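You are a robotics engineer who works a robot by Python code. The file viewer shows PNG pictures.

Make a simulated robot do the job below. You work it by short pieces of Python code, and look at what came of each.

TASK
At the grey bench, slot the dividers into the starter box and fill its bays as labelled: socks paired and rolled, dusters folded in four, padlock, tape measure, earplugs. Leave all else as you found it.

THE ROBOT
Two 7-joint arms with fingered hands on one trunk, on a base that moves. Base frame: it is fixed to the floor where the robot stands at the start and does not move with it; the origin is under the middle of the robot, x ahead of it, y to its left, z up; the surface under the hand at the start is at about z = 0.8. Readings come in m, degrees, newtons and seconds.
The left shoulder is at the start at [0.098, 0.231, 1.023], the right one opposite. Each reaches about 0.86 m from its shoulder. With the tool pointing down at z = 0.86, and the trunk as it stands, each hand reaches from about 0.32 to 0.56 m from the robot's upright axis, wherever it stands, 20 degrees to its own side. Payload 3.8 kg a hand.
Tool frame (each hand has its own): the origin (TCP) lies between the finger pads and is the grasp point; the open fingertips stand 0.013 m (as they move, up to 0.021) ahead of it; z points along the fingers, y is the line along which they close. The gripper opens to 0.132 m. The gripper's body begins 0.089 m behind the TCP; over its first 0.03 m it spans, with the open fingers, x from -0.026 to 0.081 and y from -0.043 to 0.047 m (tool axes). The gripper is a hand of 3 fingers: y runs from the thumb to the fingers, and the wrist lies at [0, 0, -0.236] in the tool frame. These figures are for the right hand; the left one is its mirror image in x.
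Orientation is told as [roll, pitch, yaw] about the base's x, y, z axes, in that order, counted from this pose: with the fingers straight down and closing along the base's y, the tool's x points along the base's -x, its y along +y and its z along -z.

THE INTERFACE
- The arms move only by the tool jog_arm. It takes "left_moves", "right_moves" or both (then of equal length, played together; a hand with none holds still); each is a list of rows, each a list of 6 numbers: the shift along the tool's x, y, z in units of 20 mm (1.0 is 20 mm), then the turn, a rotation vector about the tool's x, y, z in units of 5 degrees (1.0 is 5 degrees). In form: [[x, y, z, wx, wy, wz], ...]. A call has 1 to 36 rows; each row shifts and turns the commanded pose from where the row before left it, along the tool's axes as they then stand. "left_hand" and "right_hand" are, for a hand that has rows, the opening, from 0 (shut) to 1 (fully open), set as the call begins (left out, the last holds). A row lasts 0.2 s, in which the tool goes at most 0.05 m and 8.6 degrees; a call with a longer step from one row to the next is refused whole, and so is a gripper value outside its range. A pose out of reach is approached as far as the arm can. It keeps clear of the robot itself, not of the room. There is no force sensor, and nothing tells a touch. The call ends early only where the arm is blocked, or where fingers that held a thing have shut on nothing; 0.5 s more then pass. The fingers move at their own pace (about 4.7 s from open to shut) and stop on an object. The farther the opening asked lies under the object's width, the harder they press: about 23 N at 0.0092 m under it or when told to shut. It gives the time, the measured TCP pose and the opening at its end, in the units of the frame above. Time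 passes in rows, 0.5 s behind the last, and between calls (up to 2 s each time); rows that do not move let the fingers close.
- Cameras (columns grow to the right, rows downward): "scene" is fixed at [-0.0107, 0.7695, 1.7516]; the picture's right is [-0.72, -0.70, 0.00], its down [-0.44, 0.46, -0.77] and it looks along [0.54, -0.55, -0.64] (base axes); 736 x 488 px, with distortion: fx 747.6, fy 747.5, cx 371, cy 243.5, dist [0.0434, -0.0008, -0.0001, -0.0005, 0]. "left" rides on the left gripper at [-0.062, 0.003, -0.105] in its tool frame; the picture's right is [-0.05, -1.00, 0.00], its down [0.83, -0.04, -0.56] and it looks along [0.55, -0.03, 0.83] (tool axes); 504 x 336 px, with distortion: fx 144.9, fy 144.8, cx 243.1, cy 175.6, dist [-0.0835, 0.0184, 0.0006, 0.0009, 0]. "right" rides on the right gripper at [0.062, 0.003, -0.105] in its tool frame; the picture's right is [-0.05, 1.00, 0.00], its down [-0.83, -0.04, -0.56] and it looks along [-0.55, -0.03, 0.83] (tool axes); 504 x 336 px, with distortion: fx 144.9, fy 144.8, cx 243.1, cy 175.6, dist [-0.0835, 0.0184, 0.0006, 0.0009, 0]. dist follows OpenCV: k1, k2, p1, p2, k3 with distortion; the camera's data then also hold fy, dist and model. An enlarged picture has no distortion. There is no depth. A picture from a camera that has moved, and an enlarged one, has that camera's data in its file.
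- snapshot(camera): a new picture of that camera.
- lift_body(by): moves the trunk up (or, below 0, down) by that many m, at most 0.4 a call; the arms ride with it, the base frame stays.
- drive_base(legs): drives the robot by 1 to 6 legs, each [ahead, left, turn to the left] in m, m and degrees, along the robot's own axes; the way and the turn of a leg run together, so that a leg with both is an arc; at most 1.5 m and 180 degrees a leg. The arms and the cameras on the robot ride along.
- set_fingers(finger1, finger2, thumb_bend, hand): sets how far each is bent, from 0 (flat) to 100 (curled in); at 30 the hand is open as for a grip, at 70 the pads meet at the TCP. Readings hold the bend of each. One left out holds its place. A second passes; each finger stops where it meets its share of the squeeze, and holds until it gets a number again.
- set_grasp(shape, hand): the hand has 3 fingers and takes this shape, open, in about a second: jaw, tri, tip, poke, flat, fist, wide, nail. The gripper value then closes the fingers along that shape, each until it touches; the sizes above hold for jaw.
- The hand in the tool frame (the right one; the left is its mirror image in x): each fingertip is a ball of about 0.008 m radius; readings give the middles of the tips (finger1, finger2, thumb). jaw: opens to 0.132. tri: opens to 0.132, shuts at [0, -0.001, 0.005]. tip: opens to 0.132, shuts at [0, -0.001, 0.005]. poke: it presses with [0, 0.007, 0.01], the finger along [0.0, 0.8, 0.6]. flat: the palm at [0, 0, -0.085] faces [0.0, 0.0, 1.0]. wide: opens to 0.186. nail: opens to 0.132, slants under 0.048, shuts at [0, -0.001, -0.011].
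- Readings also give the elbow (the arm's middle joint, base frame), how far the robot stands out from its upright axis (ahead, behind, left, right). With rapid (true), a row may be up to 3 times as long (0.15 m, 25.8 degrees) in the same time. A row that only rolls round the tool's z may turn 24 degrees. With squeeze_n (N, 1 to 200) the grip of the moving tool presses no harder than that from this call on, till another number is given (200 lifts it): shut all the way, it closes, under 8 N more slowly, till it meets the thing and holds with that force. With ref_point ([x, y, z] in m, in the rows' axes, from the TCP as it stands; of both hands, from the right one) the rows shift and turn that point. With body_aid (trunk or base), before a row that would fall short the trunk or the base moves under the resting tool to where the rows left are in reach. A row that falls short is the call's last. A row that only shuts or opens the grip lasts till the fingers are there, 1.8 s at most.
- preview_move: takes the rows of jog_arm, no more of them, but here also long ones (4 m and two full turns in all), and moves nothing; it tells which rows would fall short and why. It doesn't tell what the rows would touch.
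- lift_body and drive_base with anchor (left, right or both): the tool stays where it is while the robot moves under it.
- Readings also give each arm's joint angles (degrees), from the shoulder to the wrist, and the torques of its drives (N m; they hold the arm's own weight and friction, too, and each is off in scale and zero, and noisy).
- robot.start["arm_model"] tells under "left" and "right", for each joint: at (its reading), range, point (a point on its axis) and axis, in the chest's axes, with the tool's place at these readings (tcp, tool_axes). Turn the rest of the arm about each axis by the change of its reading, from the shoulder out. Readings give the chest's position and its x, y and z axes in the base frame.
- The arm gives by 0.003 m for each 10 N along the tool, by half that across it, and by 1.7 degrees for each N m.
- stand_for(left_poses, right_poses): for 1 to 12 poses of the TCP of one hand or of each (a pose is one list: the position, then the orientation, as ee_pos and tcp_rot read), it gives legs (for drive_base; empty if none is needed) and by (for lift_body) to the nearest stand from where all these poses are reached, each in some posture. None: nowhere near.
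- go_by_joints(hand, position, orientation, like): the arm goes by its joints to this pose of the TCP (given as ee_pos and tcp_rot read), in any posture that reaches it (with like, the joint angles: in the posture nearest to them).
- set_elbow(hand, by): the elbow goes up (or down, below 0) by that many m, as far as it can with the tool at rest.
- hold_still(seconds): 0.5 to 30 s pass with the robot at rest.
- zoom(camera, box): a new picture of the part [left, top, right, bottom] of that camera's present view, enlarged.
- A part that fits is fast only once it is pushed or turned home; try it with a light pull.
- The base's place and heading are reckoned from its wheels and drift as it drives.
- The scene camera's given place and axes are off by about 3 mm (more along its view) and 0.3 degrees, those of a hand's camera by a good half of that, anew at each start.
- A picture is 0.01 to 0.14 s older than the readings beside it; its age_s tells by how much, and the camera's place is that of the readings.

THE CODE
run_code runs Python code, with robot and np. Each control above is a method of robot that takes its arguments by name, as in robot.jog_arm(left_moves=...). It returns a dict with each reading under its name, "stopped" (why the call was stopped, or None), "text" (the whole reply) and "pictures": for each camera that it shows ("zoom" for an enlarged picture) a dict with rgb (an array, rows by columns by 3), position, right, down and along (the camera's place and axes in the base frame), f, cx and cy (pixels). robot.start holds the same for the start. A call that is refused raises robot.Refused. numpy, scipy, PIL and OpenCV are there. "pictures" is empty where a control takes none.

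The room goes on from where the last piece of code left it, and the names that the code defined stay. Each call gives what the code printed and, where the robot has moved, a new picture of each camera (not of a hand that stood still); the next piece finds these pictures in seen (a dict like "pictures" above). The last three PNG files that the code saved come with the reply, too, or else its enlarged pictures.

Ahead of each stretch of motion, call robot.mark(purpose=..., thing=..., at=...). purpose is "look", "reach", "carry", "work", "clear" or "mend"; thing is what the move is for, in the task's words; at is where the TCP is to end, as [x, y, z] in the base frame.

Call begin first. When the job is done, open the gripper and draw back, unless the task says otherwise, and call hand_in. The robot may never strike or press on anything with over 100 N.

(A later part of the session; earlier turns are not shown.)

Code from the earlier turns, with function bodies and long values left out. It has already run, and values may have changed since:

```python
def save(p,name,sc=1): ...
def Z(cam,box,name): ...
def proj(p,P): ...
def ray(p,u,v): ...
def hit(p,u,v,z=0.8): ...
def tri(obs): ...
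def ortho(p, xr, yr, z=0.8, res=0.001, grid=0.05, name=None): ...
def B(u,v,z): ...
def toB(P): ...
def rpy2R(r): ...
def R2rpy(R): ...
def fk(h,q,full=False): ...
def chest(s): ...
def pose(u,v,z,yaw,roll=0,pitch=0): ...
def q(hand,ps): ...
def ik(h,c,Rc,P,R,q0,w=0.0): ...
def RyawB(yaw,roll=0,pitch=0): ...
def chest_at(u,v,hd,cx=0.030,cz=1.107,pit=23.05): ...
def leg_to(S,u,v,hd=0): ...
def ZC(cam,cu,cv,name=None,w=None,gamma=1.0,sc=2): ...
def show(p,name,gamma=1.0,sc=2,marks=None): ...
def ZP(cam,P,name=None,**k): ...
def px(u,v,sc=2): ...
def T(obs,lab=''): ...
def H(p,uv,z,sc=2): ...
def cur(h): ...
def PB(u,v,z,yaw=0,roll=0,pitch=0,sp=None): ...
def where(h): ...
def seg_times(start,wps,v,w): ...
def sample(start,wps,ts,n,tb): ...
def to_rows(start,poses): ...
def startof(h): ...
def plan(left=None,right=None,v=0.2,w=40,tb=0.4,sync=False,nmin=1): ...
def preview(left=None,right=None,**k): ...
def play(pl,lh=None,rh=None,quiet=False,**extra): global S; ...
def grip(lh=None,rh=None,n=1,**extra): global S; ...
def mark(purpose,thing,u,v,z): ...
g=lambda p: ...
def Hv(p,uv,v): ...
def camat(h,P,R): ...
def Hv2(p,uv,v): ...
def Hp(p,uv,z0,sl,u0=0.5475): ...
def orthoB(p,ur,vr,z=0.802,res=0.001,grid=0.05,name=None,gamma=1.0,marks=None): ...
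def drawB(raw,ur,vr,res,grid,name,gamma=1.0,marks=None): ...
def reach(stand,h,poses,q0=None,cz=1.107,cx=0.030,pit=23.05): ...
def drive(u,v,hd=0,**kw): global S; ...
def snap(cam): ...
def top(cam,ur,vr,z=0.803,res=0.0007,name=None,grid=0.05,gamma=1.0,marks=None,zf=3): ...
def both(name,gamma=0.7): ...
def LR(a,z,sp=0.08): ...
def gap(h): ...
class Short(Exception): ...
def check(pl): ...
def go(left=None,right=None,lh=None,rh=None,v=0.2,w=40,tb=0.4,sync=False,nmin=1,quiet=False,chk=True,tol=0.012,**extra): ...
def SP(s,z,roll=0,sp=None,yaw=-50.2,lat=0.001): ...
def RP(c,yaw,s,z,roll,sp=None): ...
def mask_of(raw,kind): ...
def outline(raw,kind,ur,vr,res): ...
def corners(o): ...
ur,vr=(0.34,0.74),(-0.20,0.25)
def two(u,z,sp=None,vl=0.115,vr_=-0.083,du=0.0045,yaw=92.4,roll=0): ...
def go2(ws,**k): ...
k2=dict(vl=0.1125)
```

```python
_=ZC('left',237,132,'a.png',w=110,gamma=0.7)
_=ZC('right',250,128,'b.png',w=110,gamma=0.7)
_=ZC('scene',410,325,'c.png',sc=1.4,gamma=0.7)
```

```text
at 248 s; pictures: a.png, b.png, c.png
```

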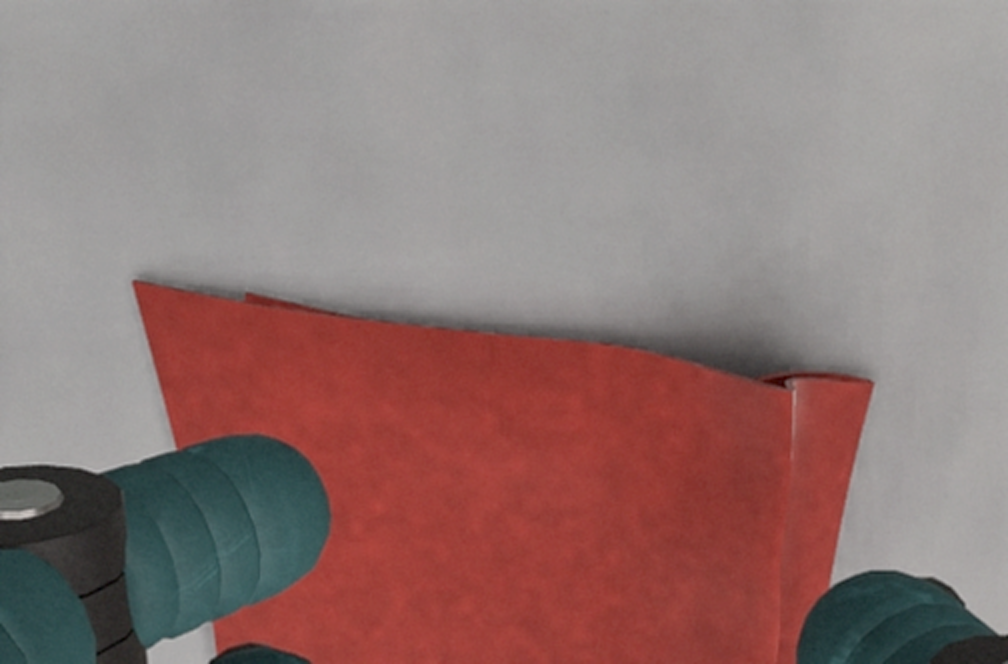

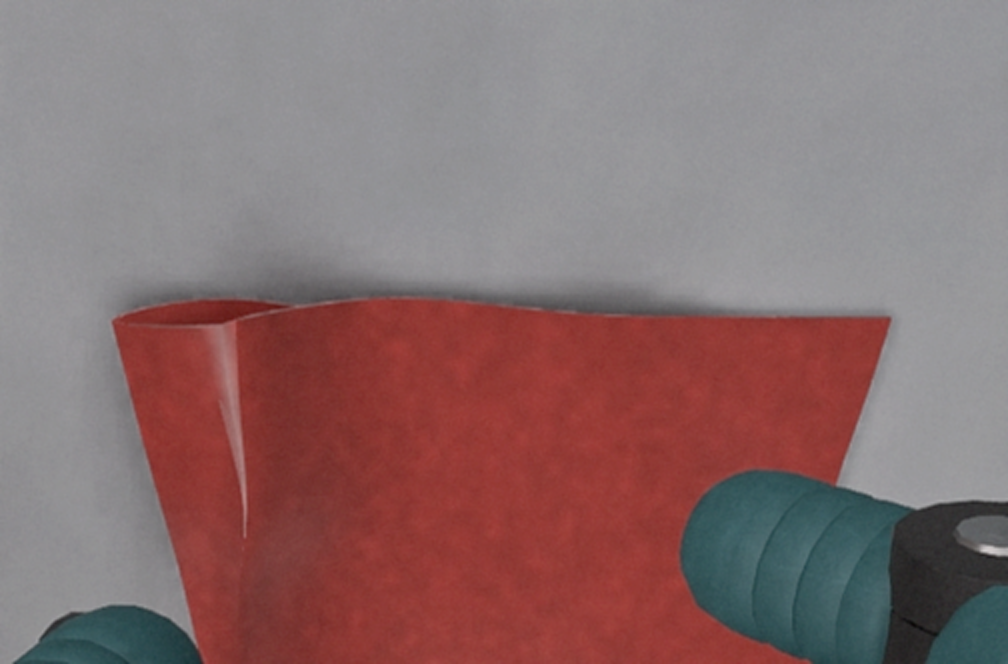

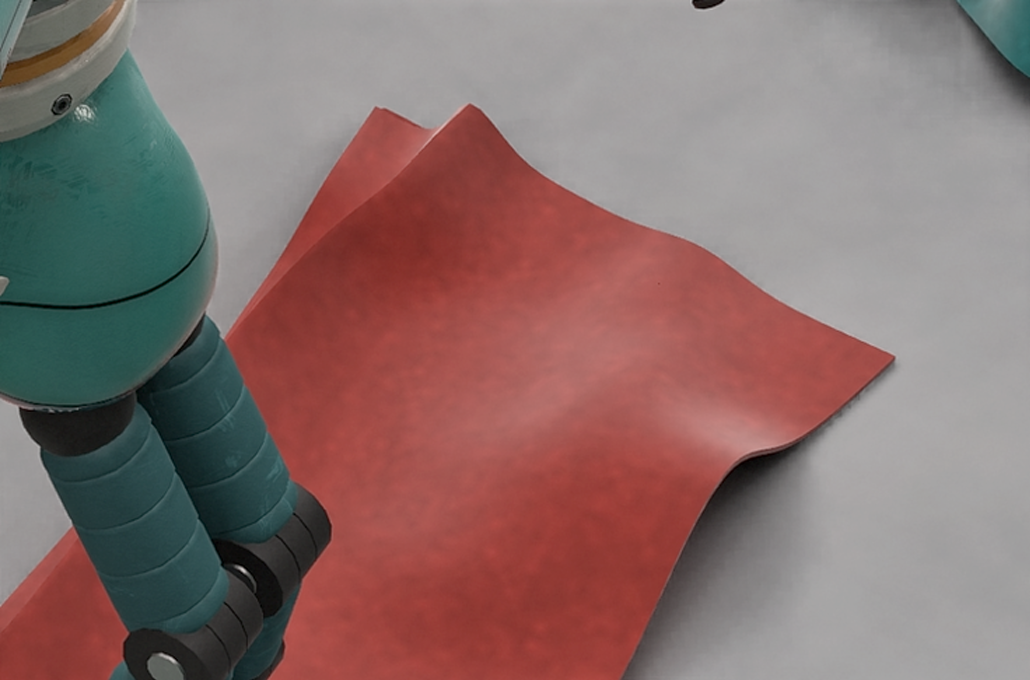

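```python
mark('reach','red duster',0.568,0.0155,0.812)
go(left=[PB(0.52,0.36,0.96,92.4)],right=[PB(0.57,0.0,0.87,8),PB(0.568,0.0155,0.835,1.5,sp=0.08),PB(0.568,0.0155,0.810,1.5,sp=0.04)],rh=0.35)
grip(rh=0)
print(gap('right'))
_=ZC('right',243,150,'a.png',w=170,gamma=0.7)
mark('work','red duster',0.568,0.0155,0.94)
go(right=[PB(0.568,0.0155,0.845,1.5,sp=0.05)])
print(gap('right'))
_=ZC('right',243,130,'b.png',w=200,gamma=0.7)
_=ZC('scene',400,365,'c.png',w=170,sc=1.3,gamma=0.7)
```

```text
left [ 0.5198  0.3595  0.9602 -0.2     0.     92.3   ] err mm [-0.2 -0.5  0.2] deg [ 0.  -0.2 -0.1] grip 0.0462 t 252.8
right [0.5675 0.0157 0.8146 0.4    0.2    1.8   ] err mm [-0.5  0.2  4.6] deg [0.4 0.2 0.3] grip 0.0462 t 252.8
right [ 0.568   0.0154  0.8145  0.1    -0.1     1.6   ] grip 0.0016 [72.0, 73.0, 66.0] None
[0.0174 0.0154]
right [0.568  0.0147 0.8454 0.1    0.     1.7   ] err mm [ 0.  -0.8  0.4] deg [0.1 0.  0.2] grip 0.0005 t 257.6
[0.0131 0.0128]
at 258 s; pictures: scene, right, left, a.png, b.png, c.png
```

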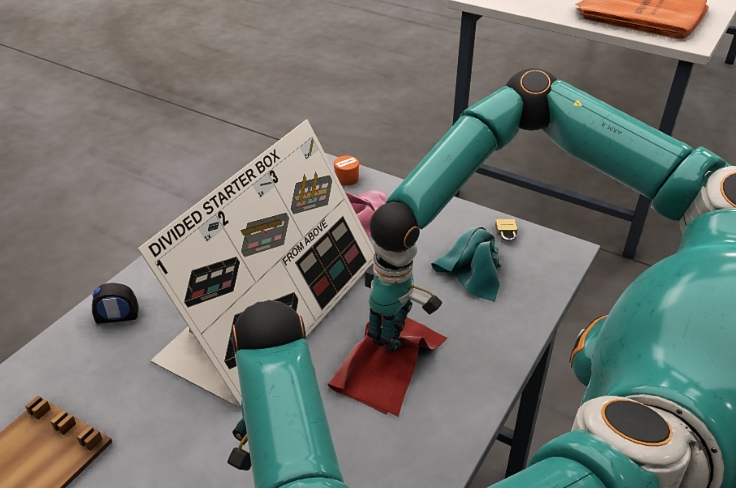

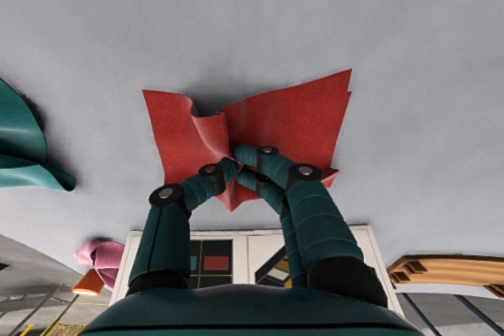

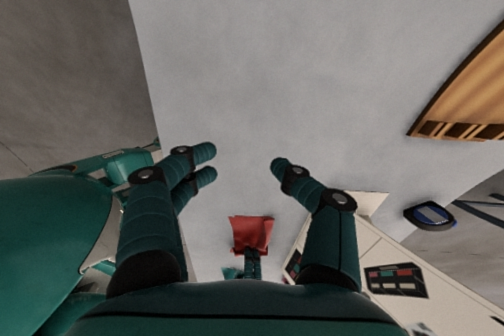

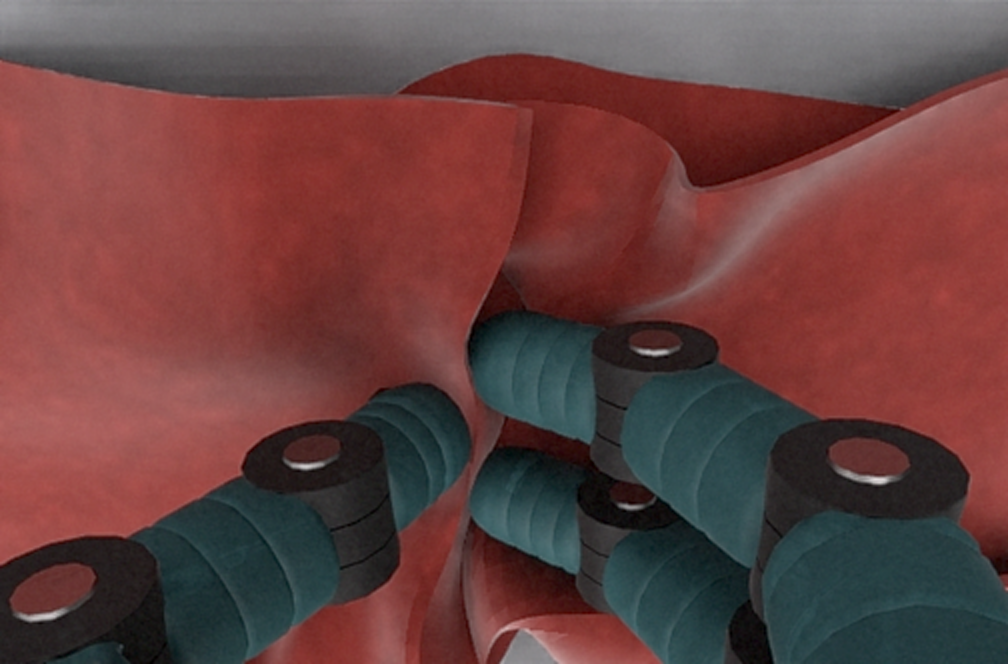

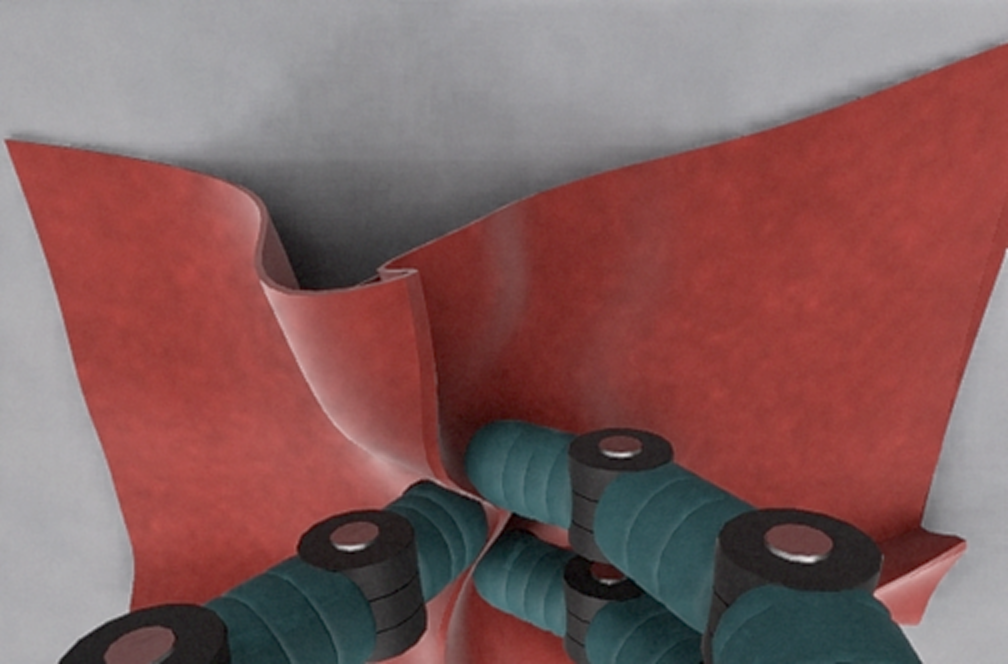

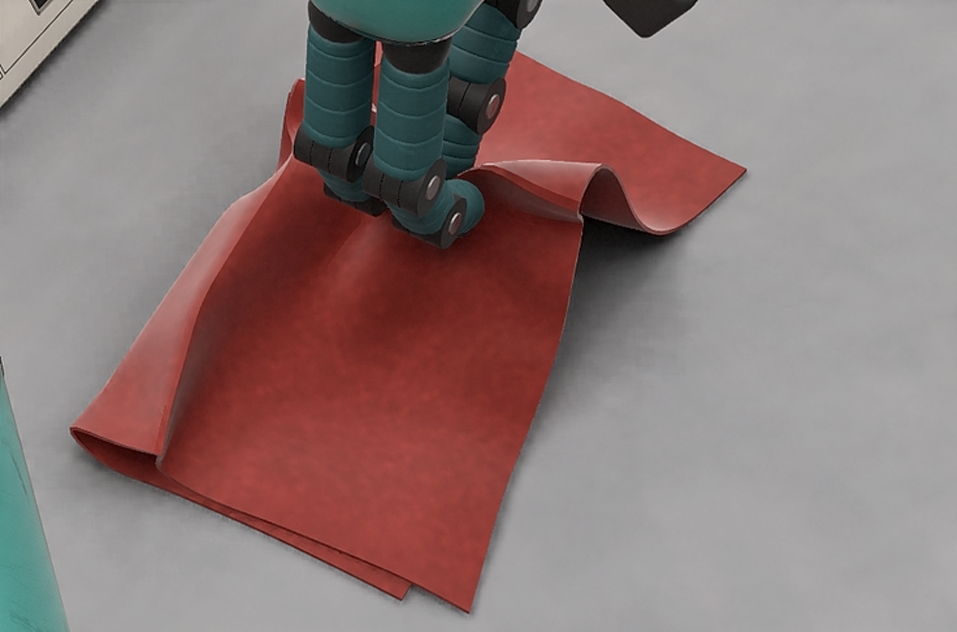

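```python
_=ZC('right',212,112,'a.png',w=70,gamma=0.45)
_=ZC('scene',422,348,'b.png',w=60,sc=1.3,gamma=0.4)
_=ZC('left',252,236,'c.png',w=70,gamma=0.5)
```

```text
at 258 s; pictures: a.png, b.png, c.png
```

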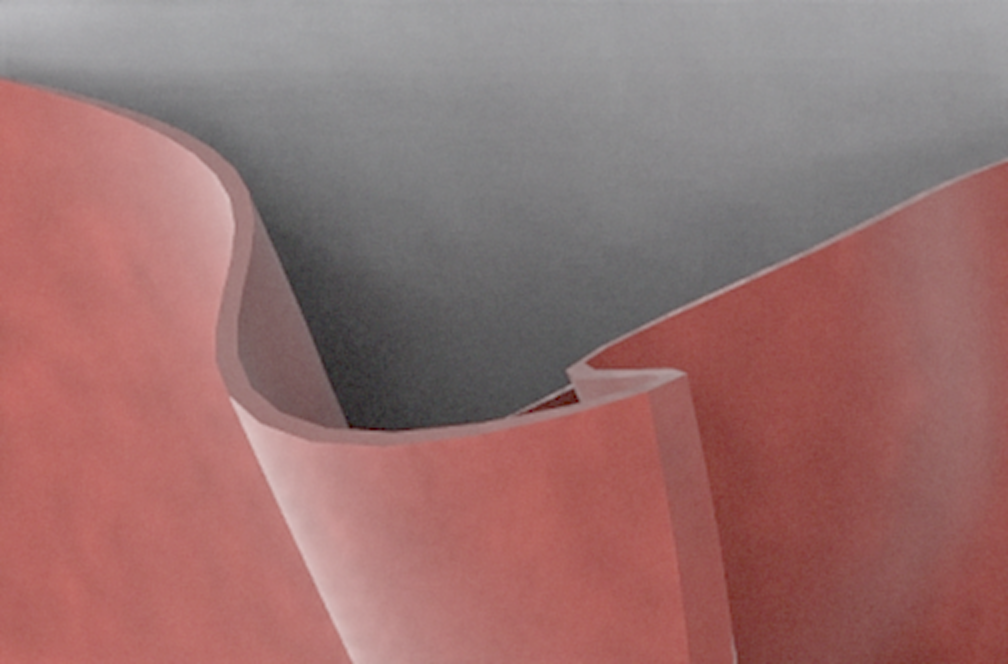

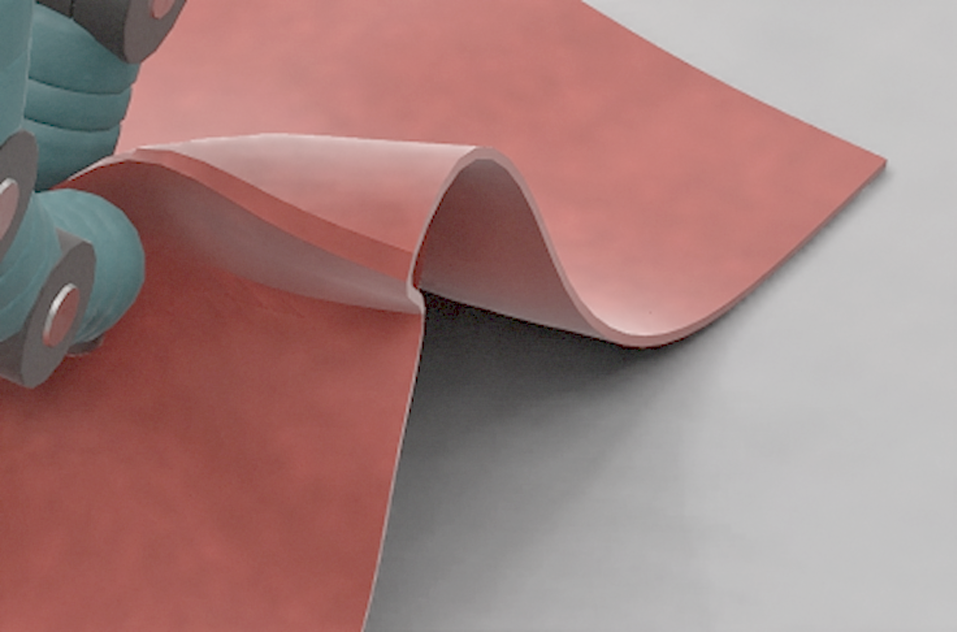

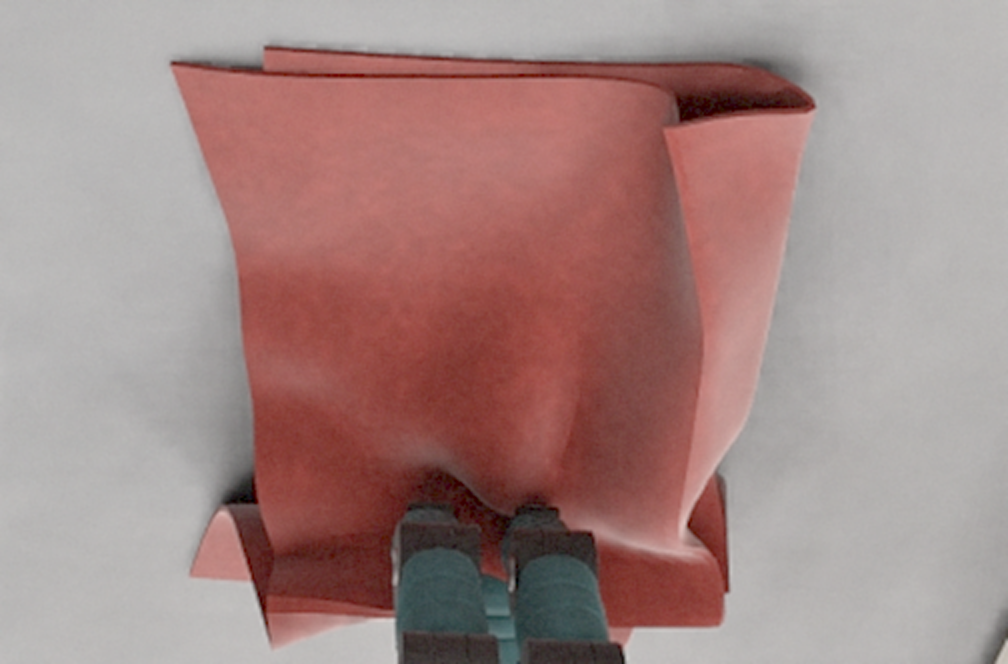

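```python
_=top('scene',(0.44,0.70),(-0.15,0.18),z=0.803,res=0.0004,name='a.png',grid=0.02,zf=5)
_=top('right',(0.44,0.70),(-0.15,0.18),z=0.803,res=0.0004,name='b.png',grid=0.02)
_=ZC('right',160,150,'c.png',w=110,gamma=0.6)
```

```text
at 258 s; pictures: a.png, b.png, c.png
```

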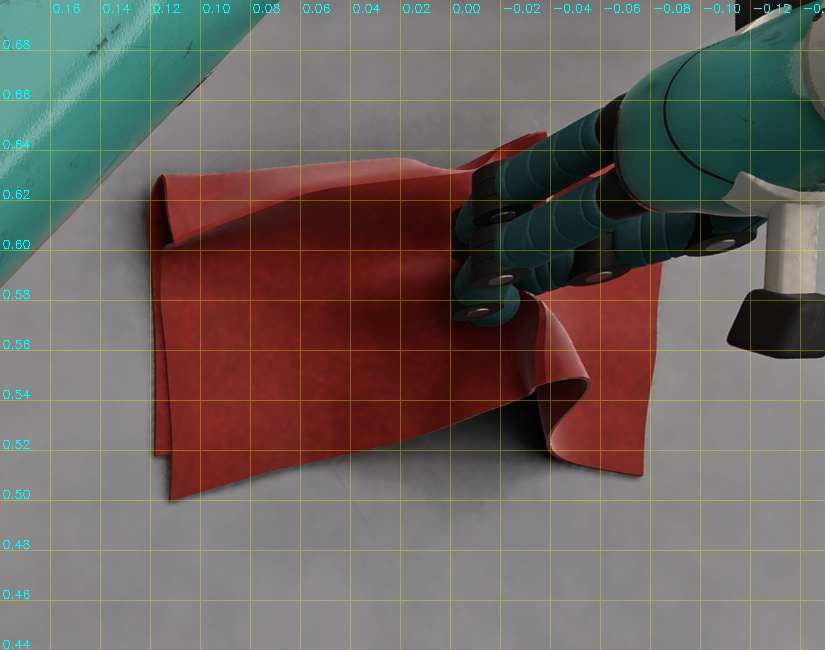

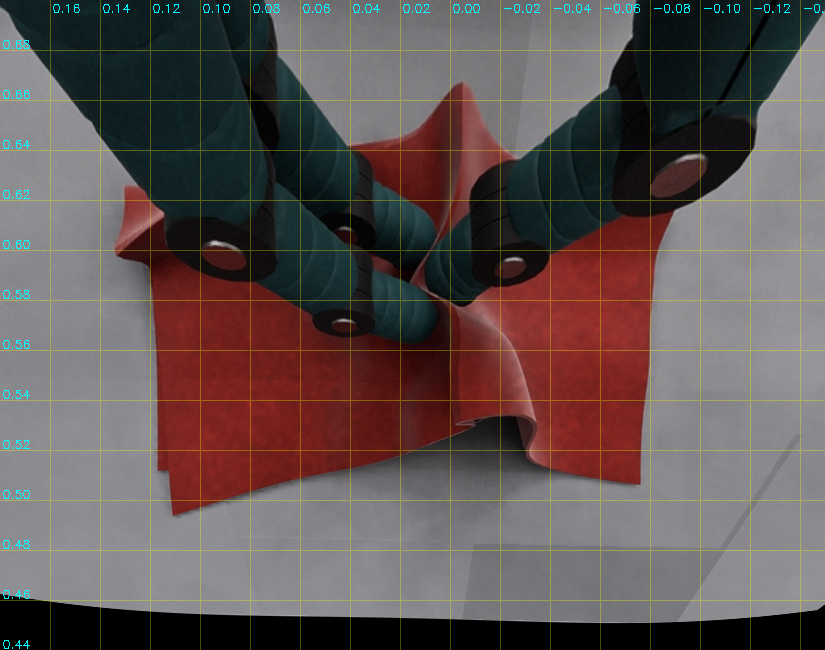

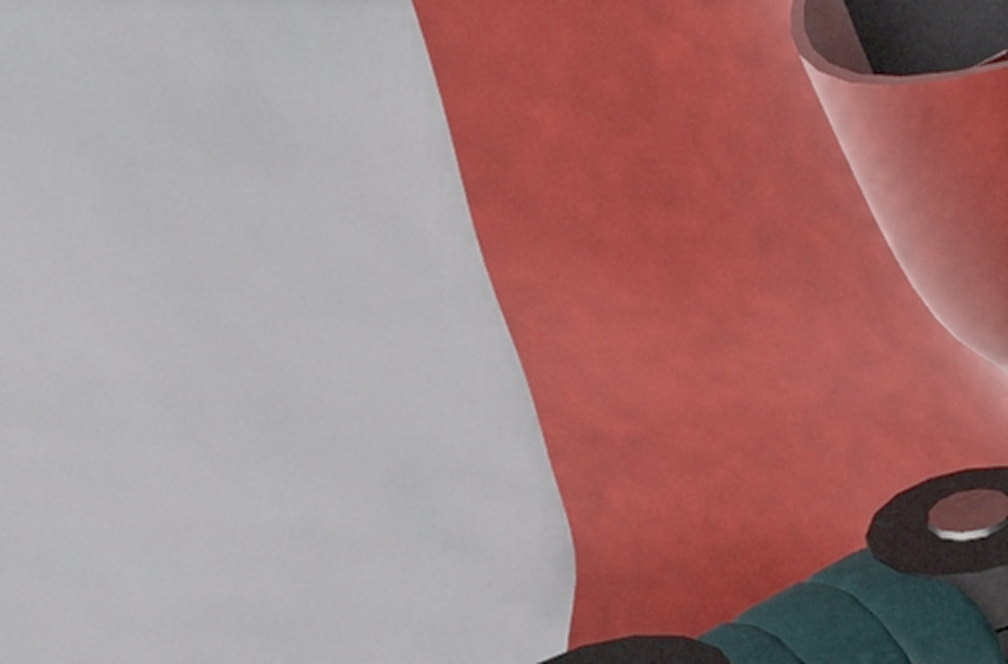

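```python
go(right=[PB(0.568,0.0155,0.885,1.5,sp=0.06)])
print(gap('right'))
_=ZC('right',243,130,'b.png',w=200,gamma=0.7)
_=ZC('scene',400,345,'c.png',w=170,sc=1.3,gamma=0.7)
_=ZC('left',252,245,'a.png',w=84,gamma=0.6)
```

```text
right [0.5676 0.0149 0.8854 0.     0.     1.7   ] err mm [-0.4 -0.6  0.4] deg [0.  0.  0.2] grip 0.0005 t 259.1
[0.0131 0.0128]
at 259 s; pictures: scene, right, b.png, c.png, a.png
```

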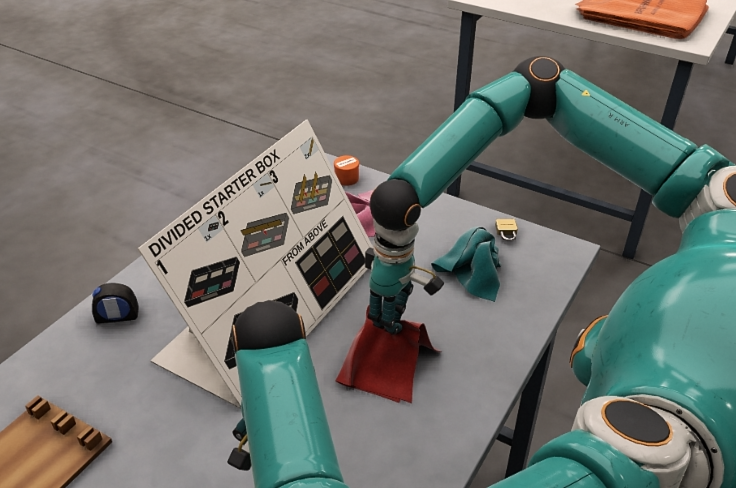

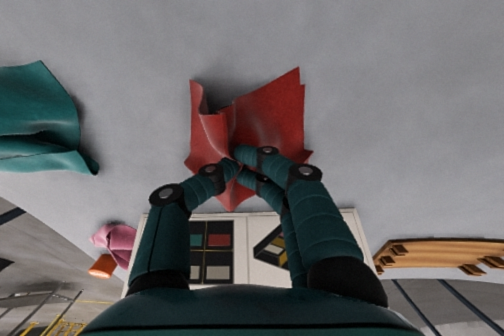

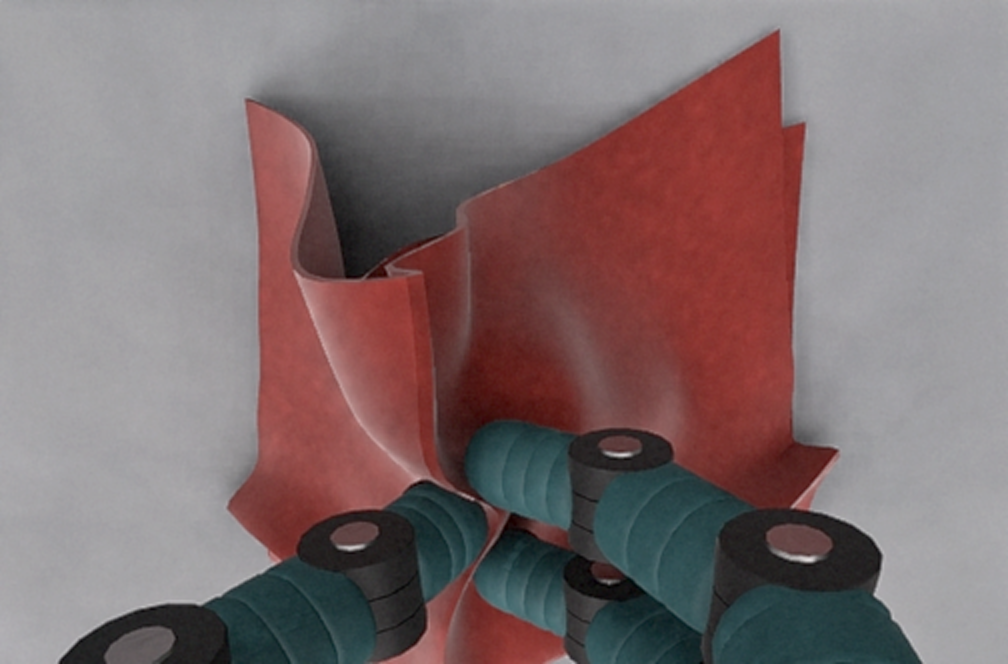

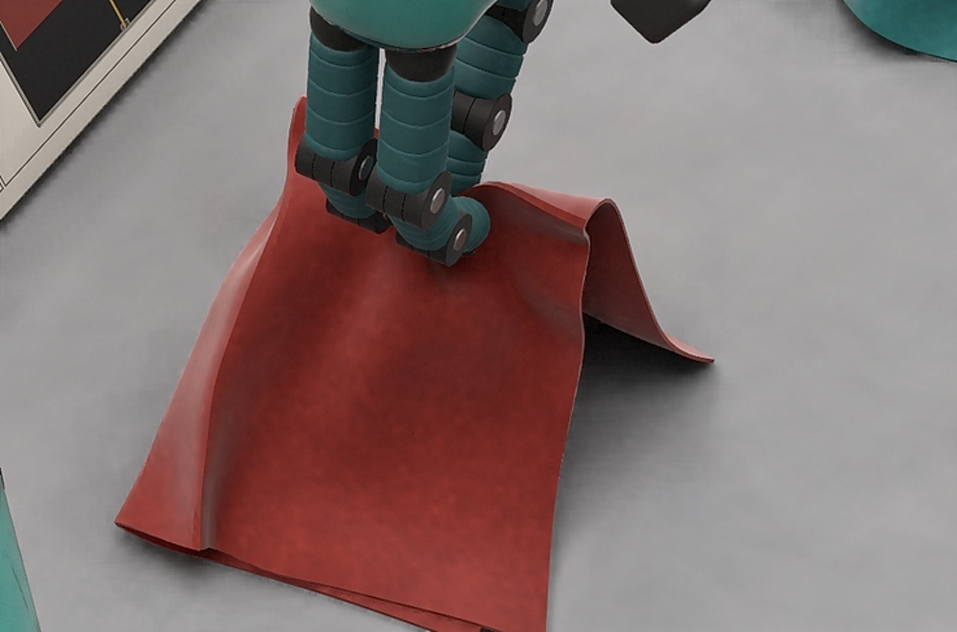

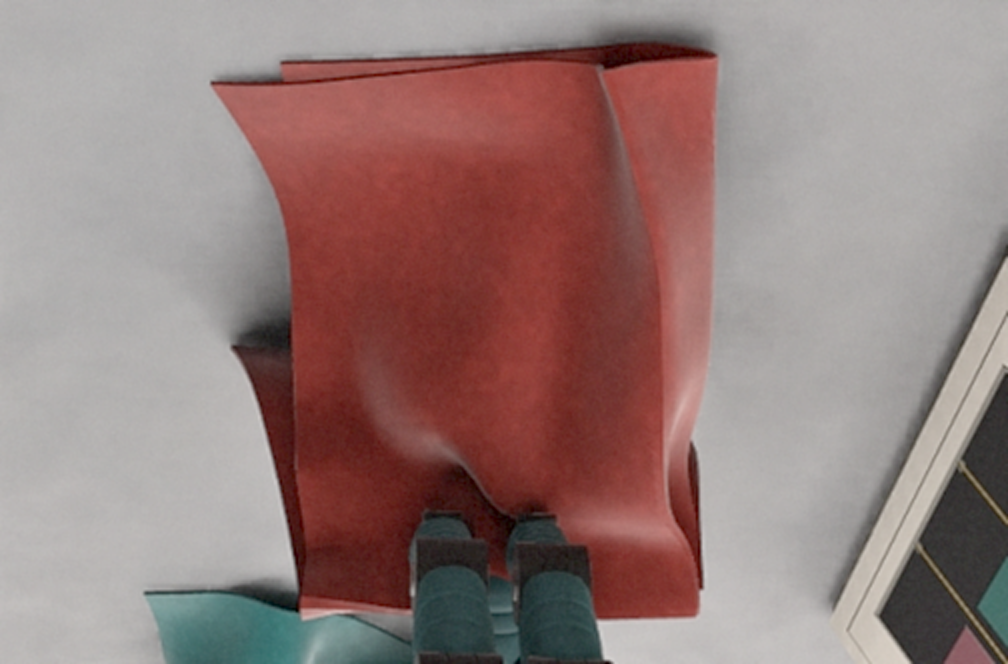

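```python
go(right=[PB(0.56,0.0155,0.96,1.5,sp=0.07)])
print(gap('right'))
_=ZC('right',235,125,'b.png',w=130,gamma=0.6)
_=ZC('scene',412,305,'c.png',w=140,sc=1.3,gamma=0.6)
_=ZC('left',252,255,'a.png',w=100,gamma=0.6)
```

```text
right [0.5597 0.0141 0.9601 0.     0.     1.7   ] err mm [-0.3 -1.4  0.1] deg [0.  0.  0.2] grip 0.0005 t 261.0
[0.0131 0.0128]
at 262 s; pictures: scene, right, b.png, c.png, a.png
```

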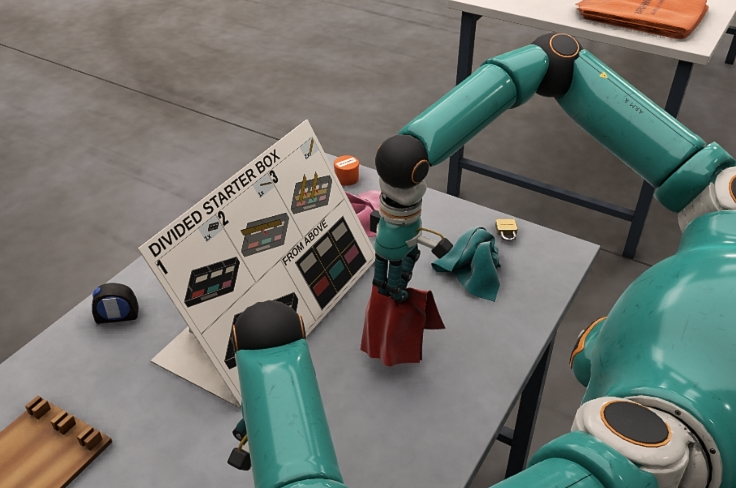

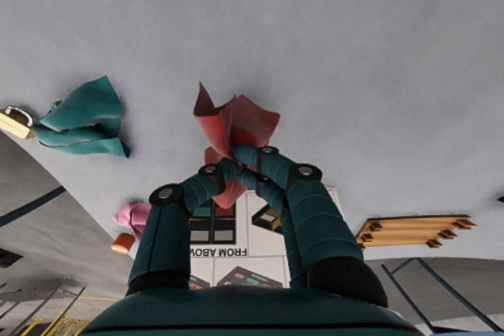

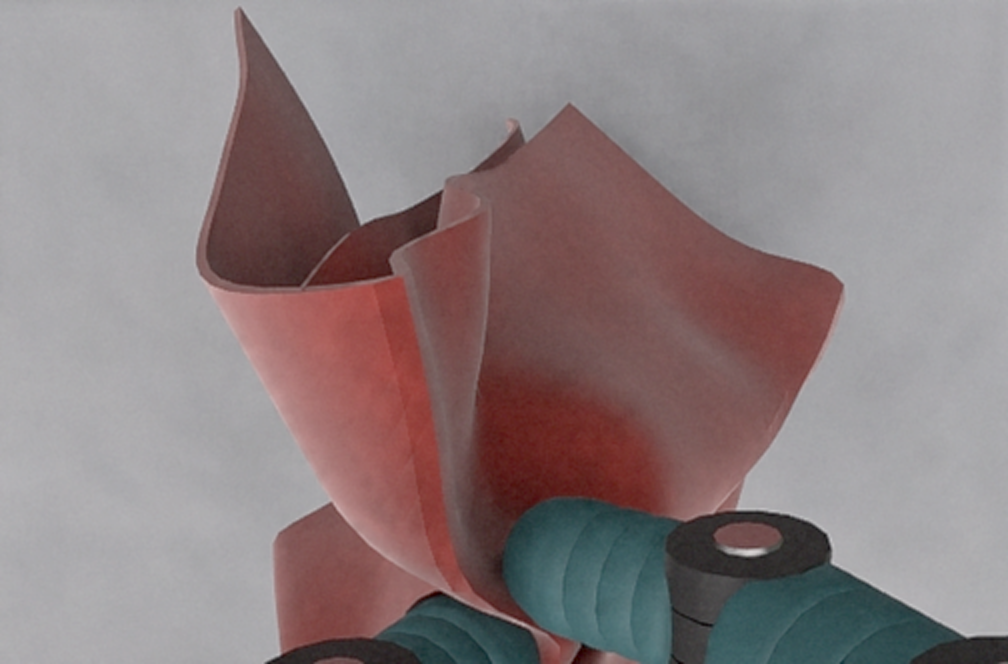

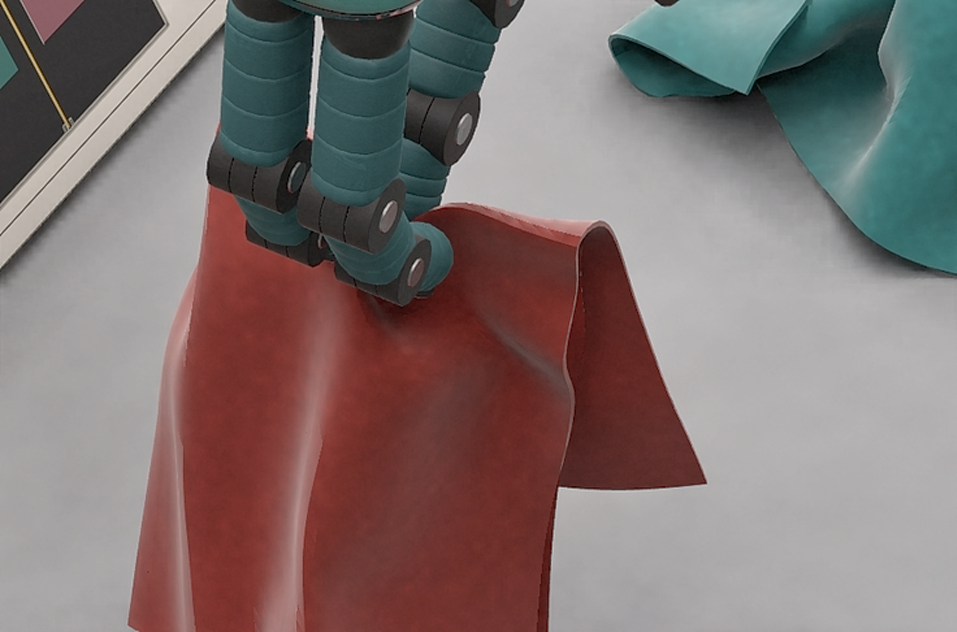

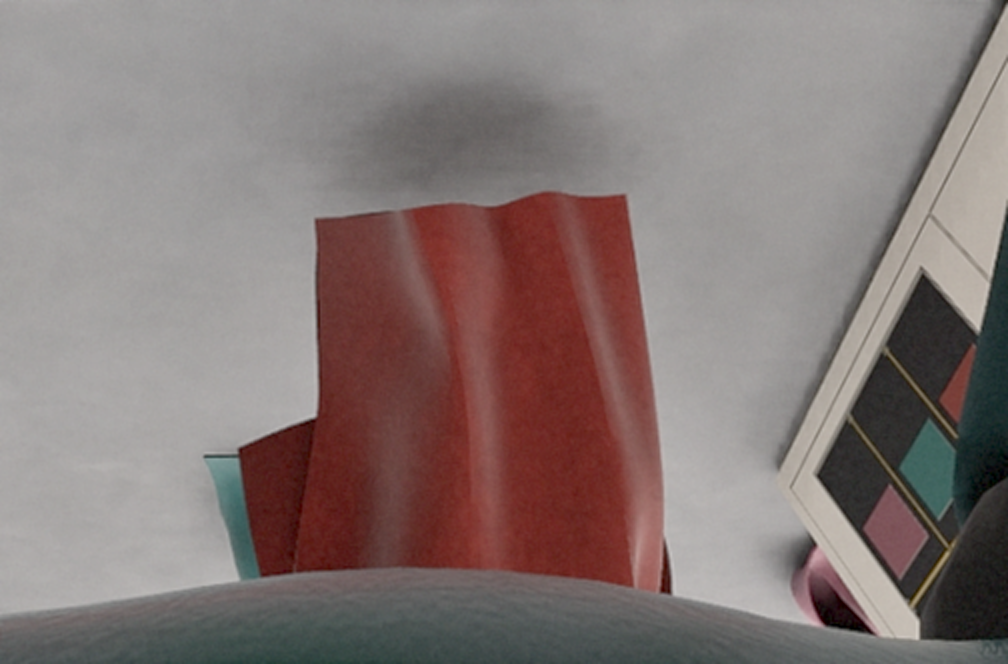

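```python
pr=ZC('right',235,125,w=130); psn=ZC('scene',412,305,w=140); pl=ZC('left',252,255,w=100)
T([(pr,*px(238,9)),(psn,*px(706,484,1.3)),(pl,*px(239,448))],'right half near corner')
T([(pr,*px(570,103)),(pl,*px(316,218))],'left half near corner')
T([(pr,*px(205,265)),(psn,*px(600,222,1.3))],'fold near end')
print(Hv(pl,px(626,195),0.02),Hv(pl,px(626,195),0.0))
_=ZC('scene',400,335,'c.png',w=140,sc=1.3,gamma=0.5)
_=ZC('right',235,185,'b.png',w=110,gamma=0.5)
```

```text
right half near corner [ 0.4975 -0.0344  0.8703] [array([ 2. , 14.7]), array([-0.6, -0.7]), array([-6.4, -0.7])]
left half near corner [0.5149 0.0161 0.8244] [array([ 0.1, 15.2]), array([-8.1, -1. ])]
fold near end [ 0.5178 -0.017   0.9588] [array([10.2, 16.8]), array([11.3,  1.2])]
[0.6207 0.02   0.8139] [0.626  0.     0.8014]
at 262 s; pictures: c.png, b.png
```

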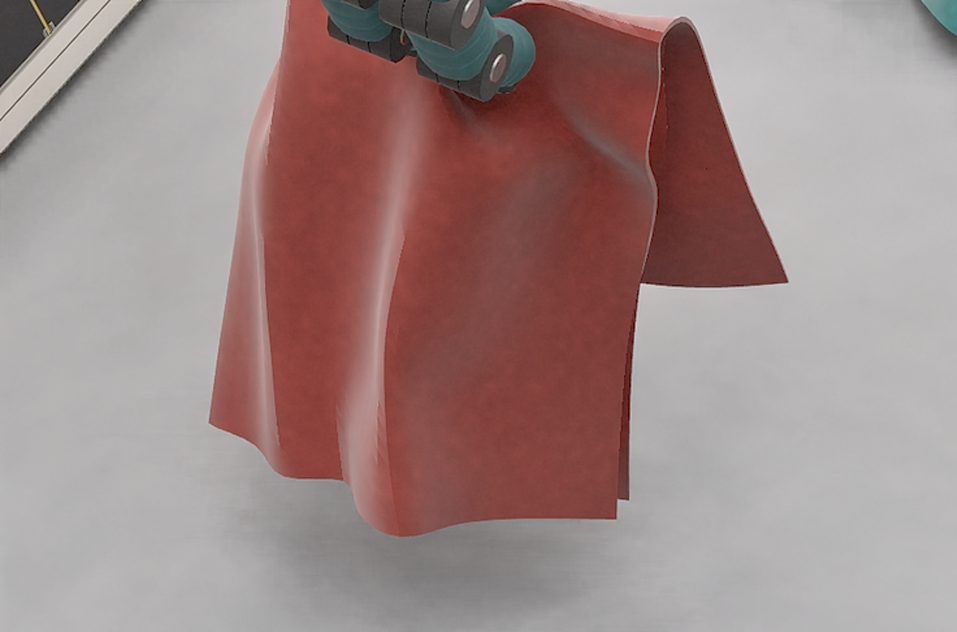

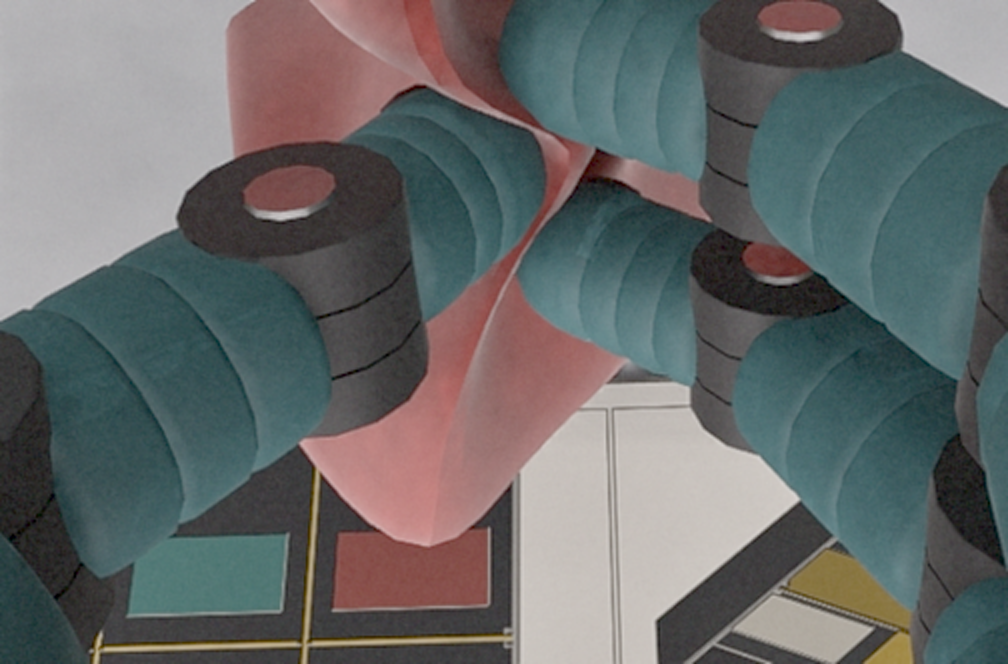

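```python
mark('mend','red duster',0.55,-0.03,0.825)
go(right=[PB(0.555,0.085,0.958,1.5,sp=0.08),PB(0.555,0.08,0.935,1.5,sp=0.06),PB(0.555,0.04,0.885,1.5,roll=10,sp=0.07),PB(0.555,-0.01,0.84,1.5,roll=22,sp=0.07),PB(0.555,-0.04,0.825,1.5,roll=28,sp=0.06)],tb=0.6)
go(right=[PB(0.555,-0.043,0.827,1.5,roll=28,sp=0.01)],rh=0.15,nmin=5)
go(right=[PB(0.555,-0.06,0.845,1.5,roll=26,sp=0.06),PB(0.55,-0.09,0.90,1.5,roll=10,sp=0.1),PB(0.53,-0.14,0.95,1.5,sp=0.12)],left=[PB(0.54,0.16,0.93,10),PB(0.555,0.10,0.89,1.5)],lh=0.25)
_=top('left',(0.42,0.70),(-0.12,0.2),z=0.805,res=0.0004,name='a.png',grid=0.02)
_=top('right',(0.42,0.70),(-0.12,0.2),z=0.805,res=0.0004,name='b.png',grid=0.02)
```

```text
right [ 0.5552 -0.0409  0.8251 27.9     0.3     1.6   ] err mm [ 0.2 -0.9  0.1] deg [-0.1  0.3  0.1] grip 0.0003 t 267.0
right [ 0.5552 -0.0444  0.8267 28.1    -0.1     1.6   ] err mm [ 0.2 -1.4 -0.3] deg [ 0.1 -0.1  0.1] grip 0.0219 t 269.1
left [0.5542 0.0995 0.8904 0.2    0.1    1.5   ] err mm [-0.8 -0.5  0.4] deg [ 0.2  0.1 -0. ] grip 0.0316 t 273.0
right [ 0.5305 -0.1408  0.9501 -0.1    -0.1     1.4   ] err mm [ 0.5 -0.8  0.1] deg [-0.1 -0.1 -0.1] grip 0.0203 t 273.0
at 273 s; pictures: scene, right, left, a.png, b.png
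```

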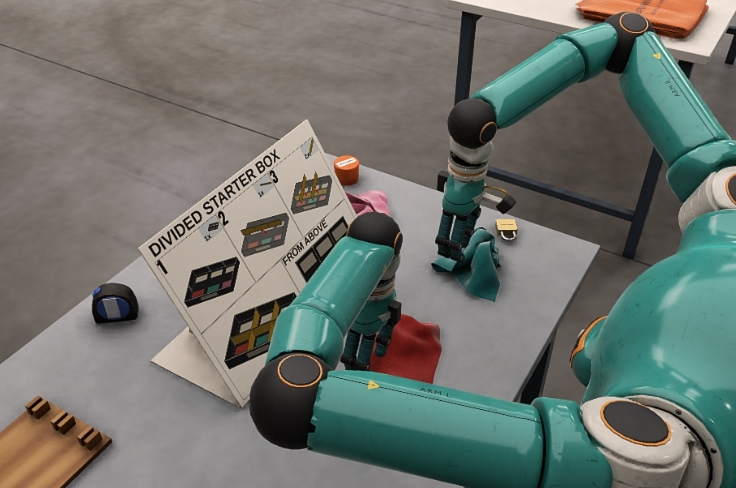

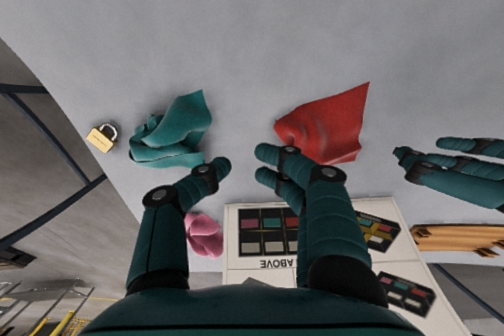

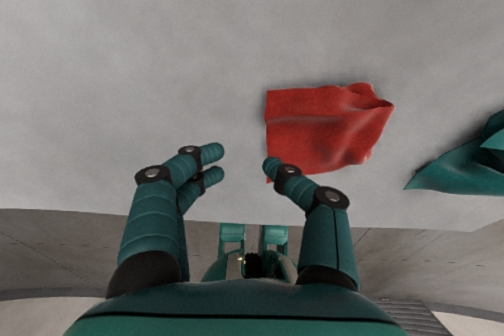

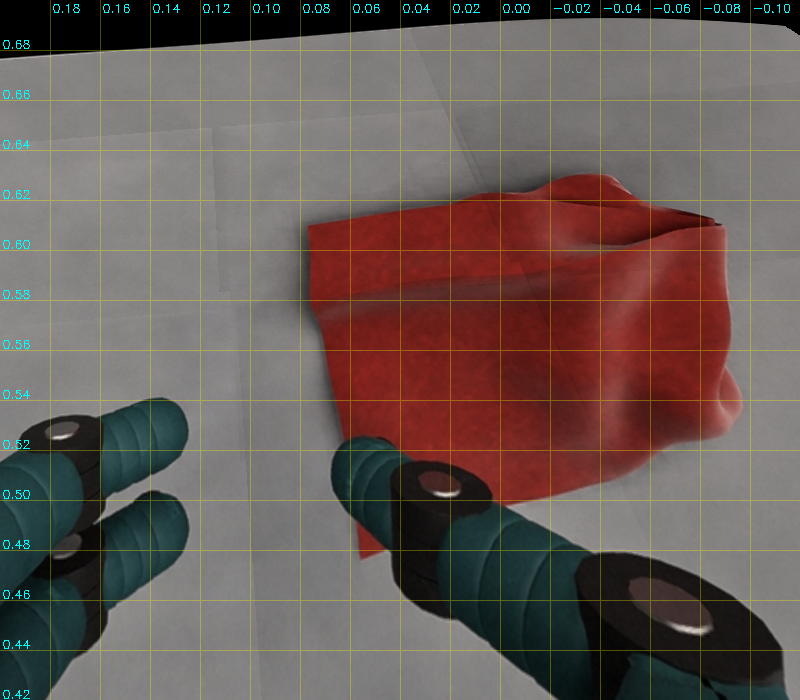

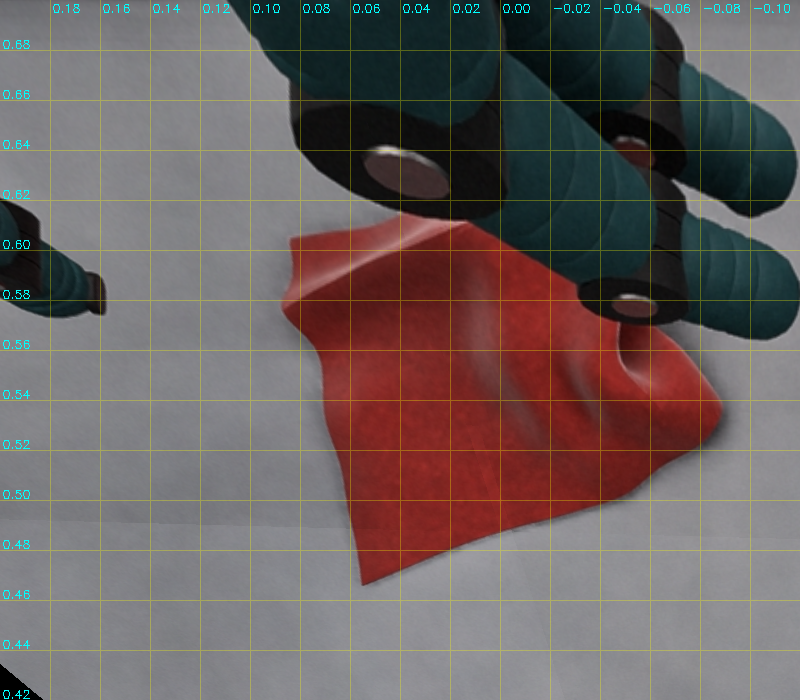

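```python
_=ZC('left',280,130,'a.png',w=150,gamma=0.5)
_=ZC('right',345,120,'b.png',w=130,gamma=0.6)
_=ZC('scene',400,355,'c.png',w=125,sc=1.3,gamma=0.5)
```

```text
at 273 s; pictures: a.png, b.png, c.png
```

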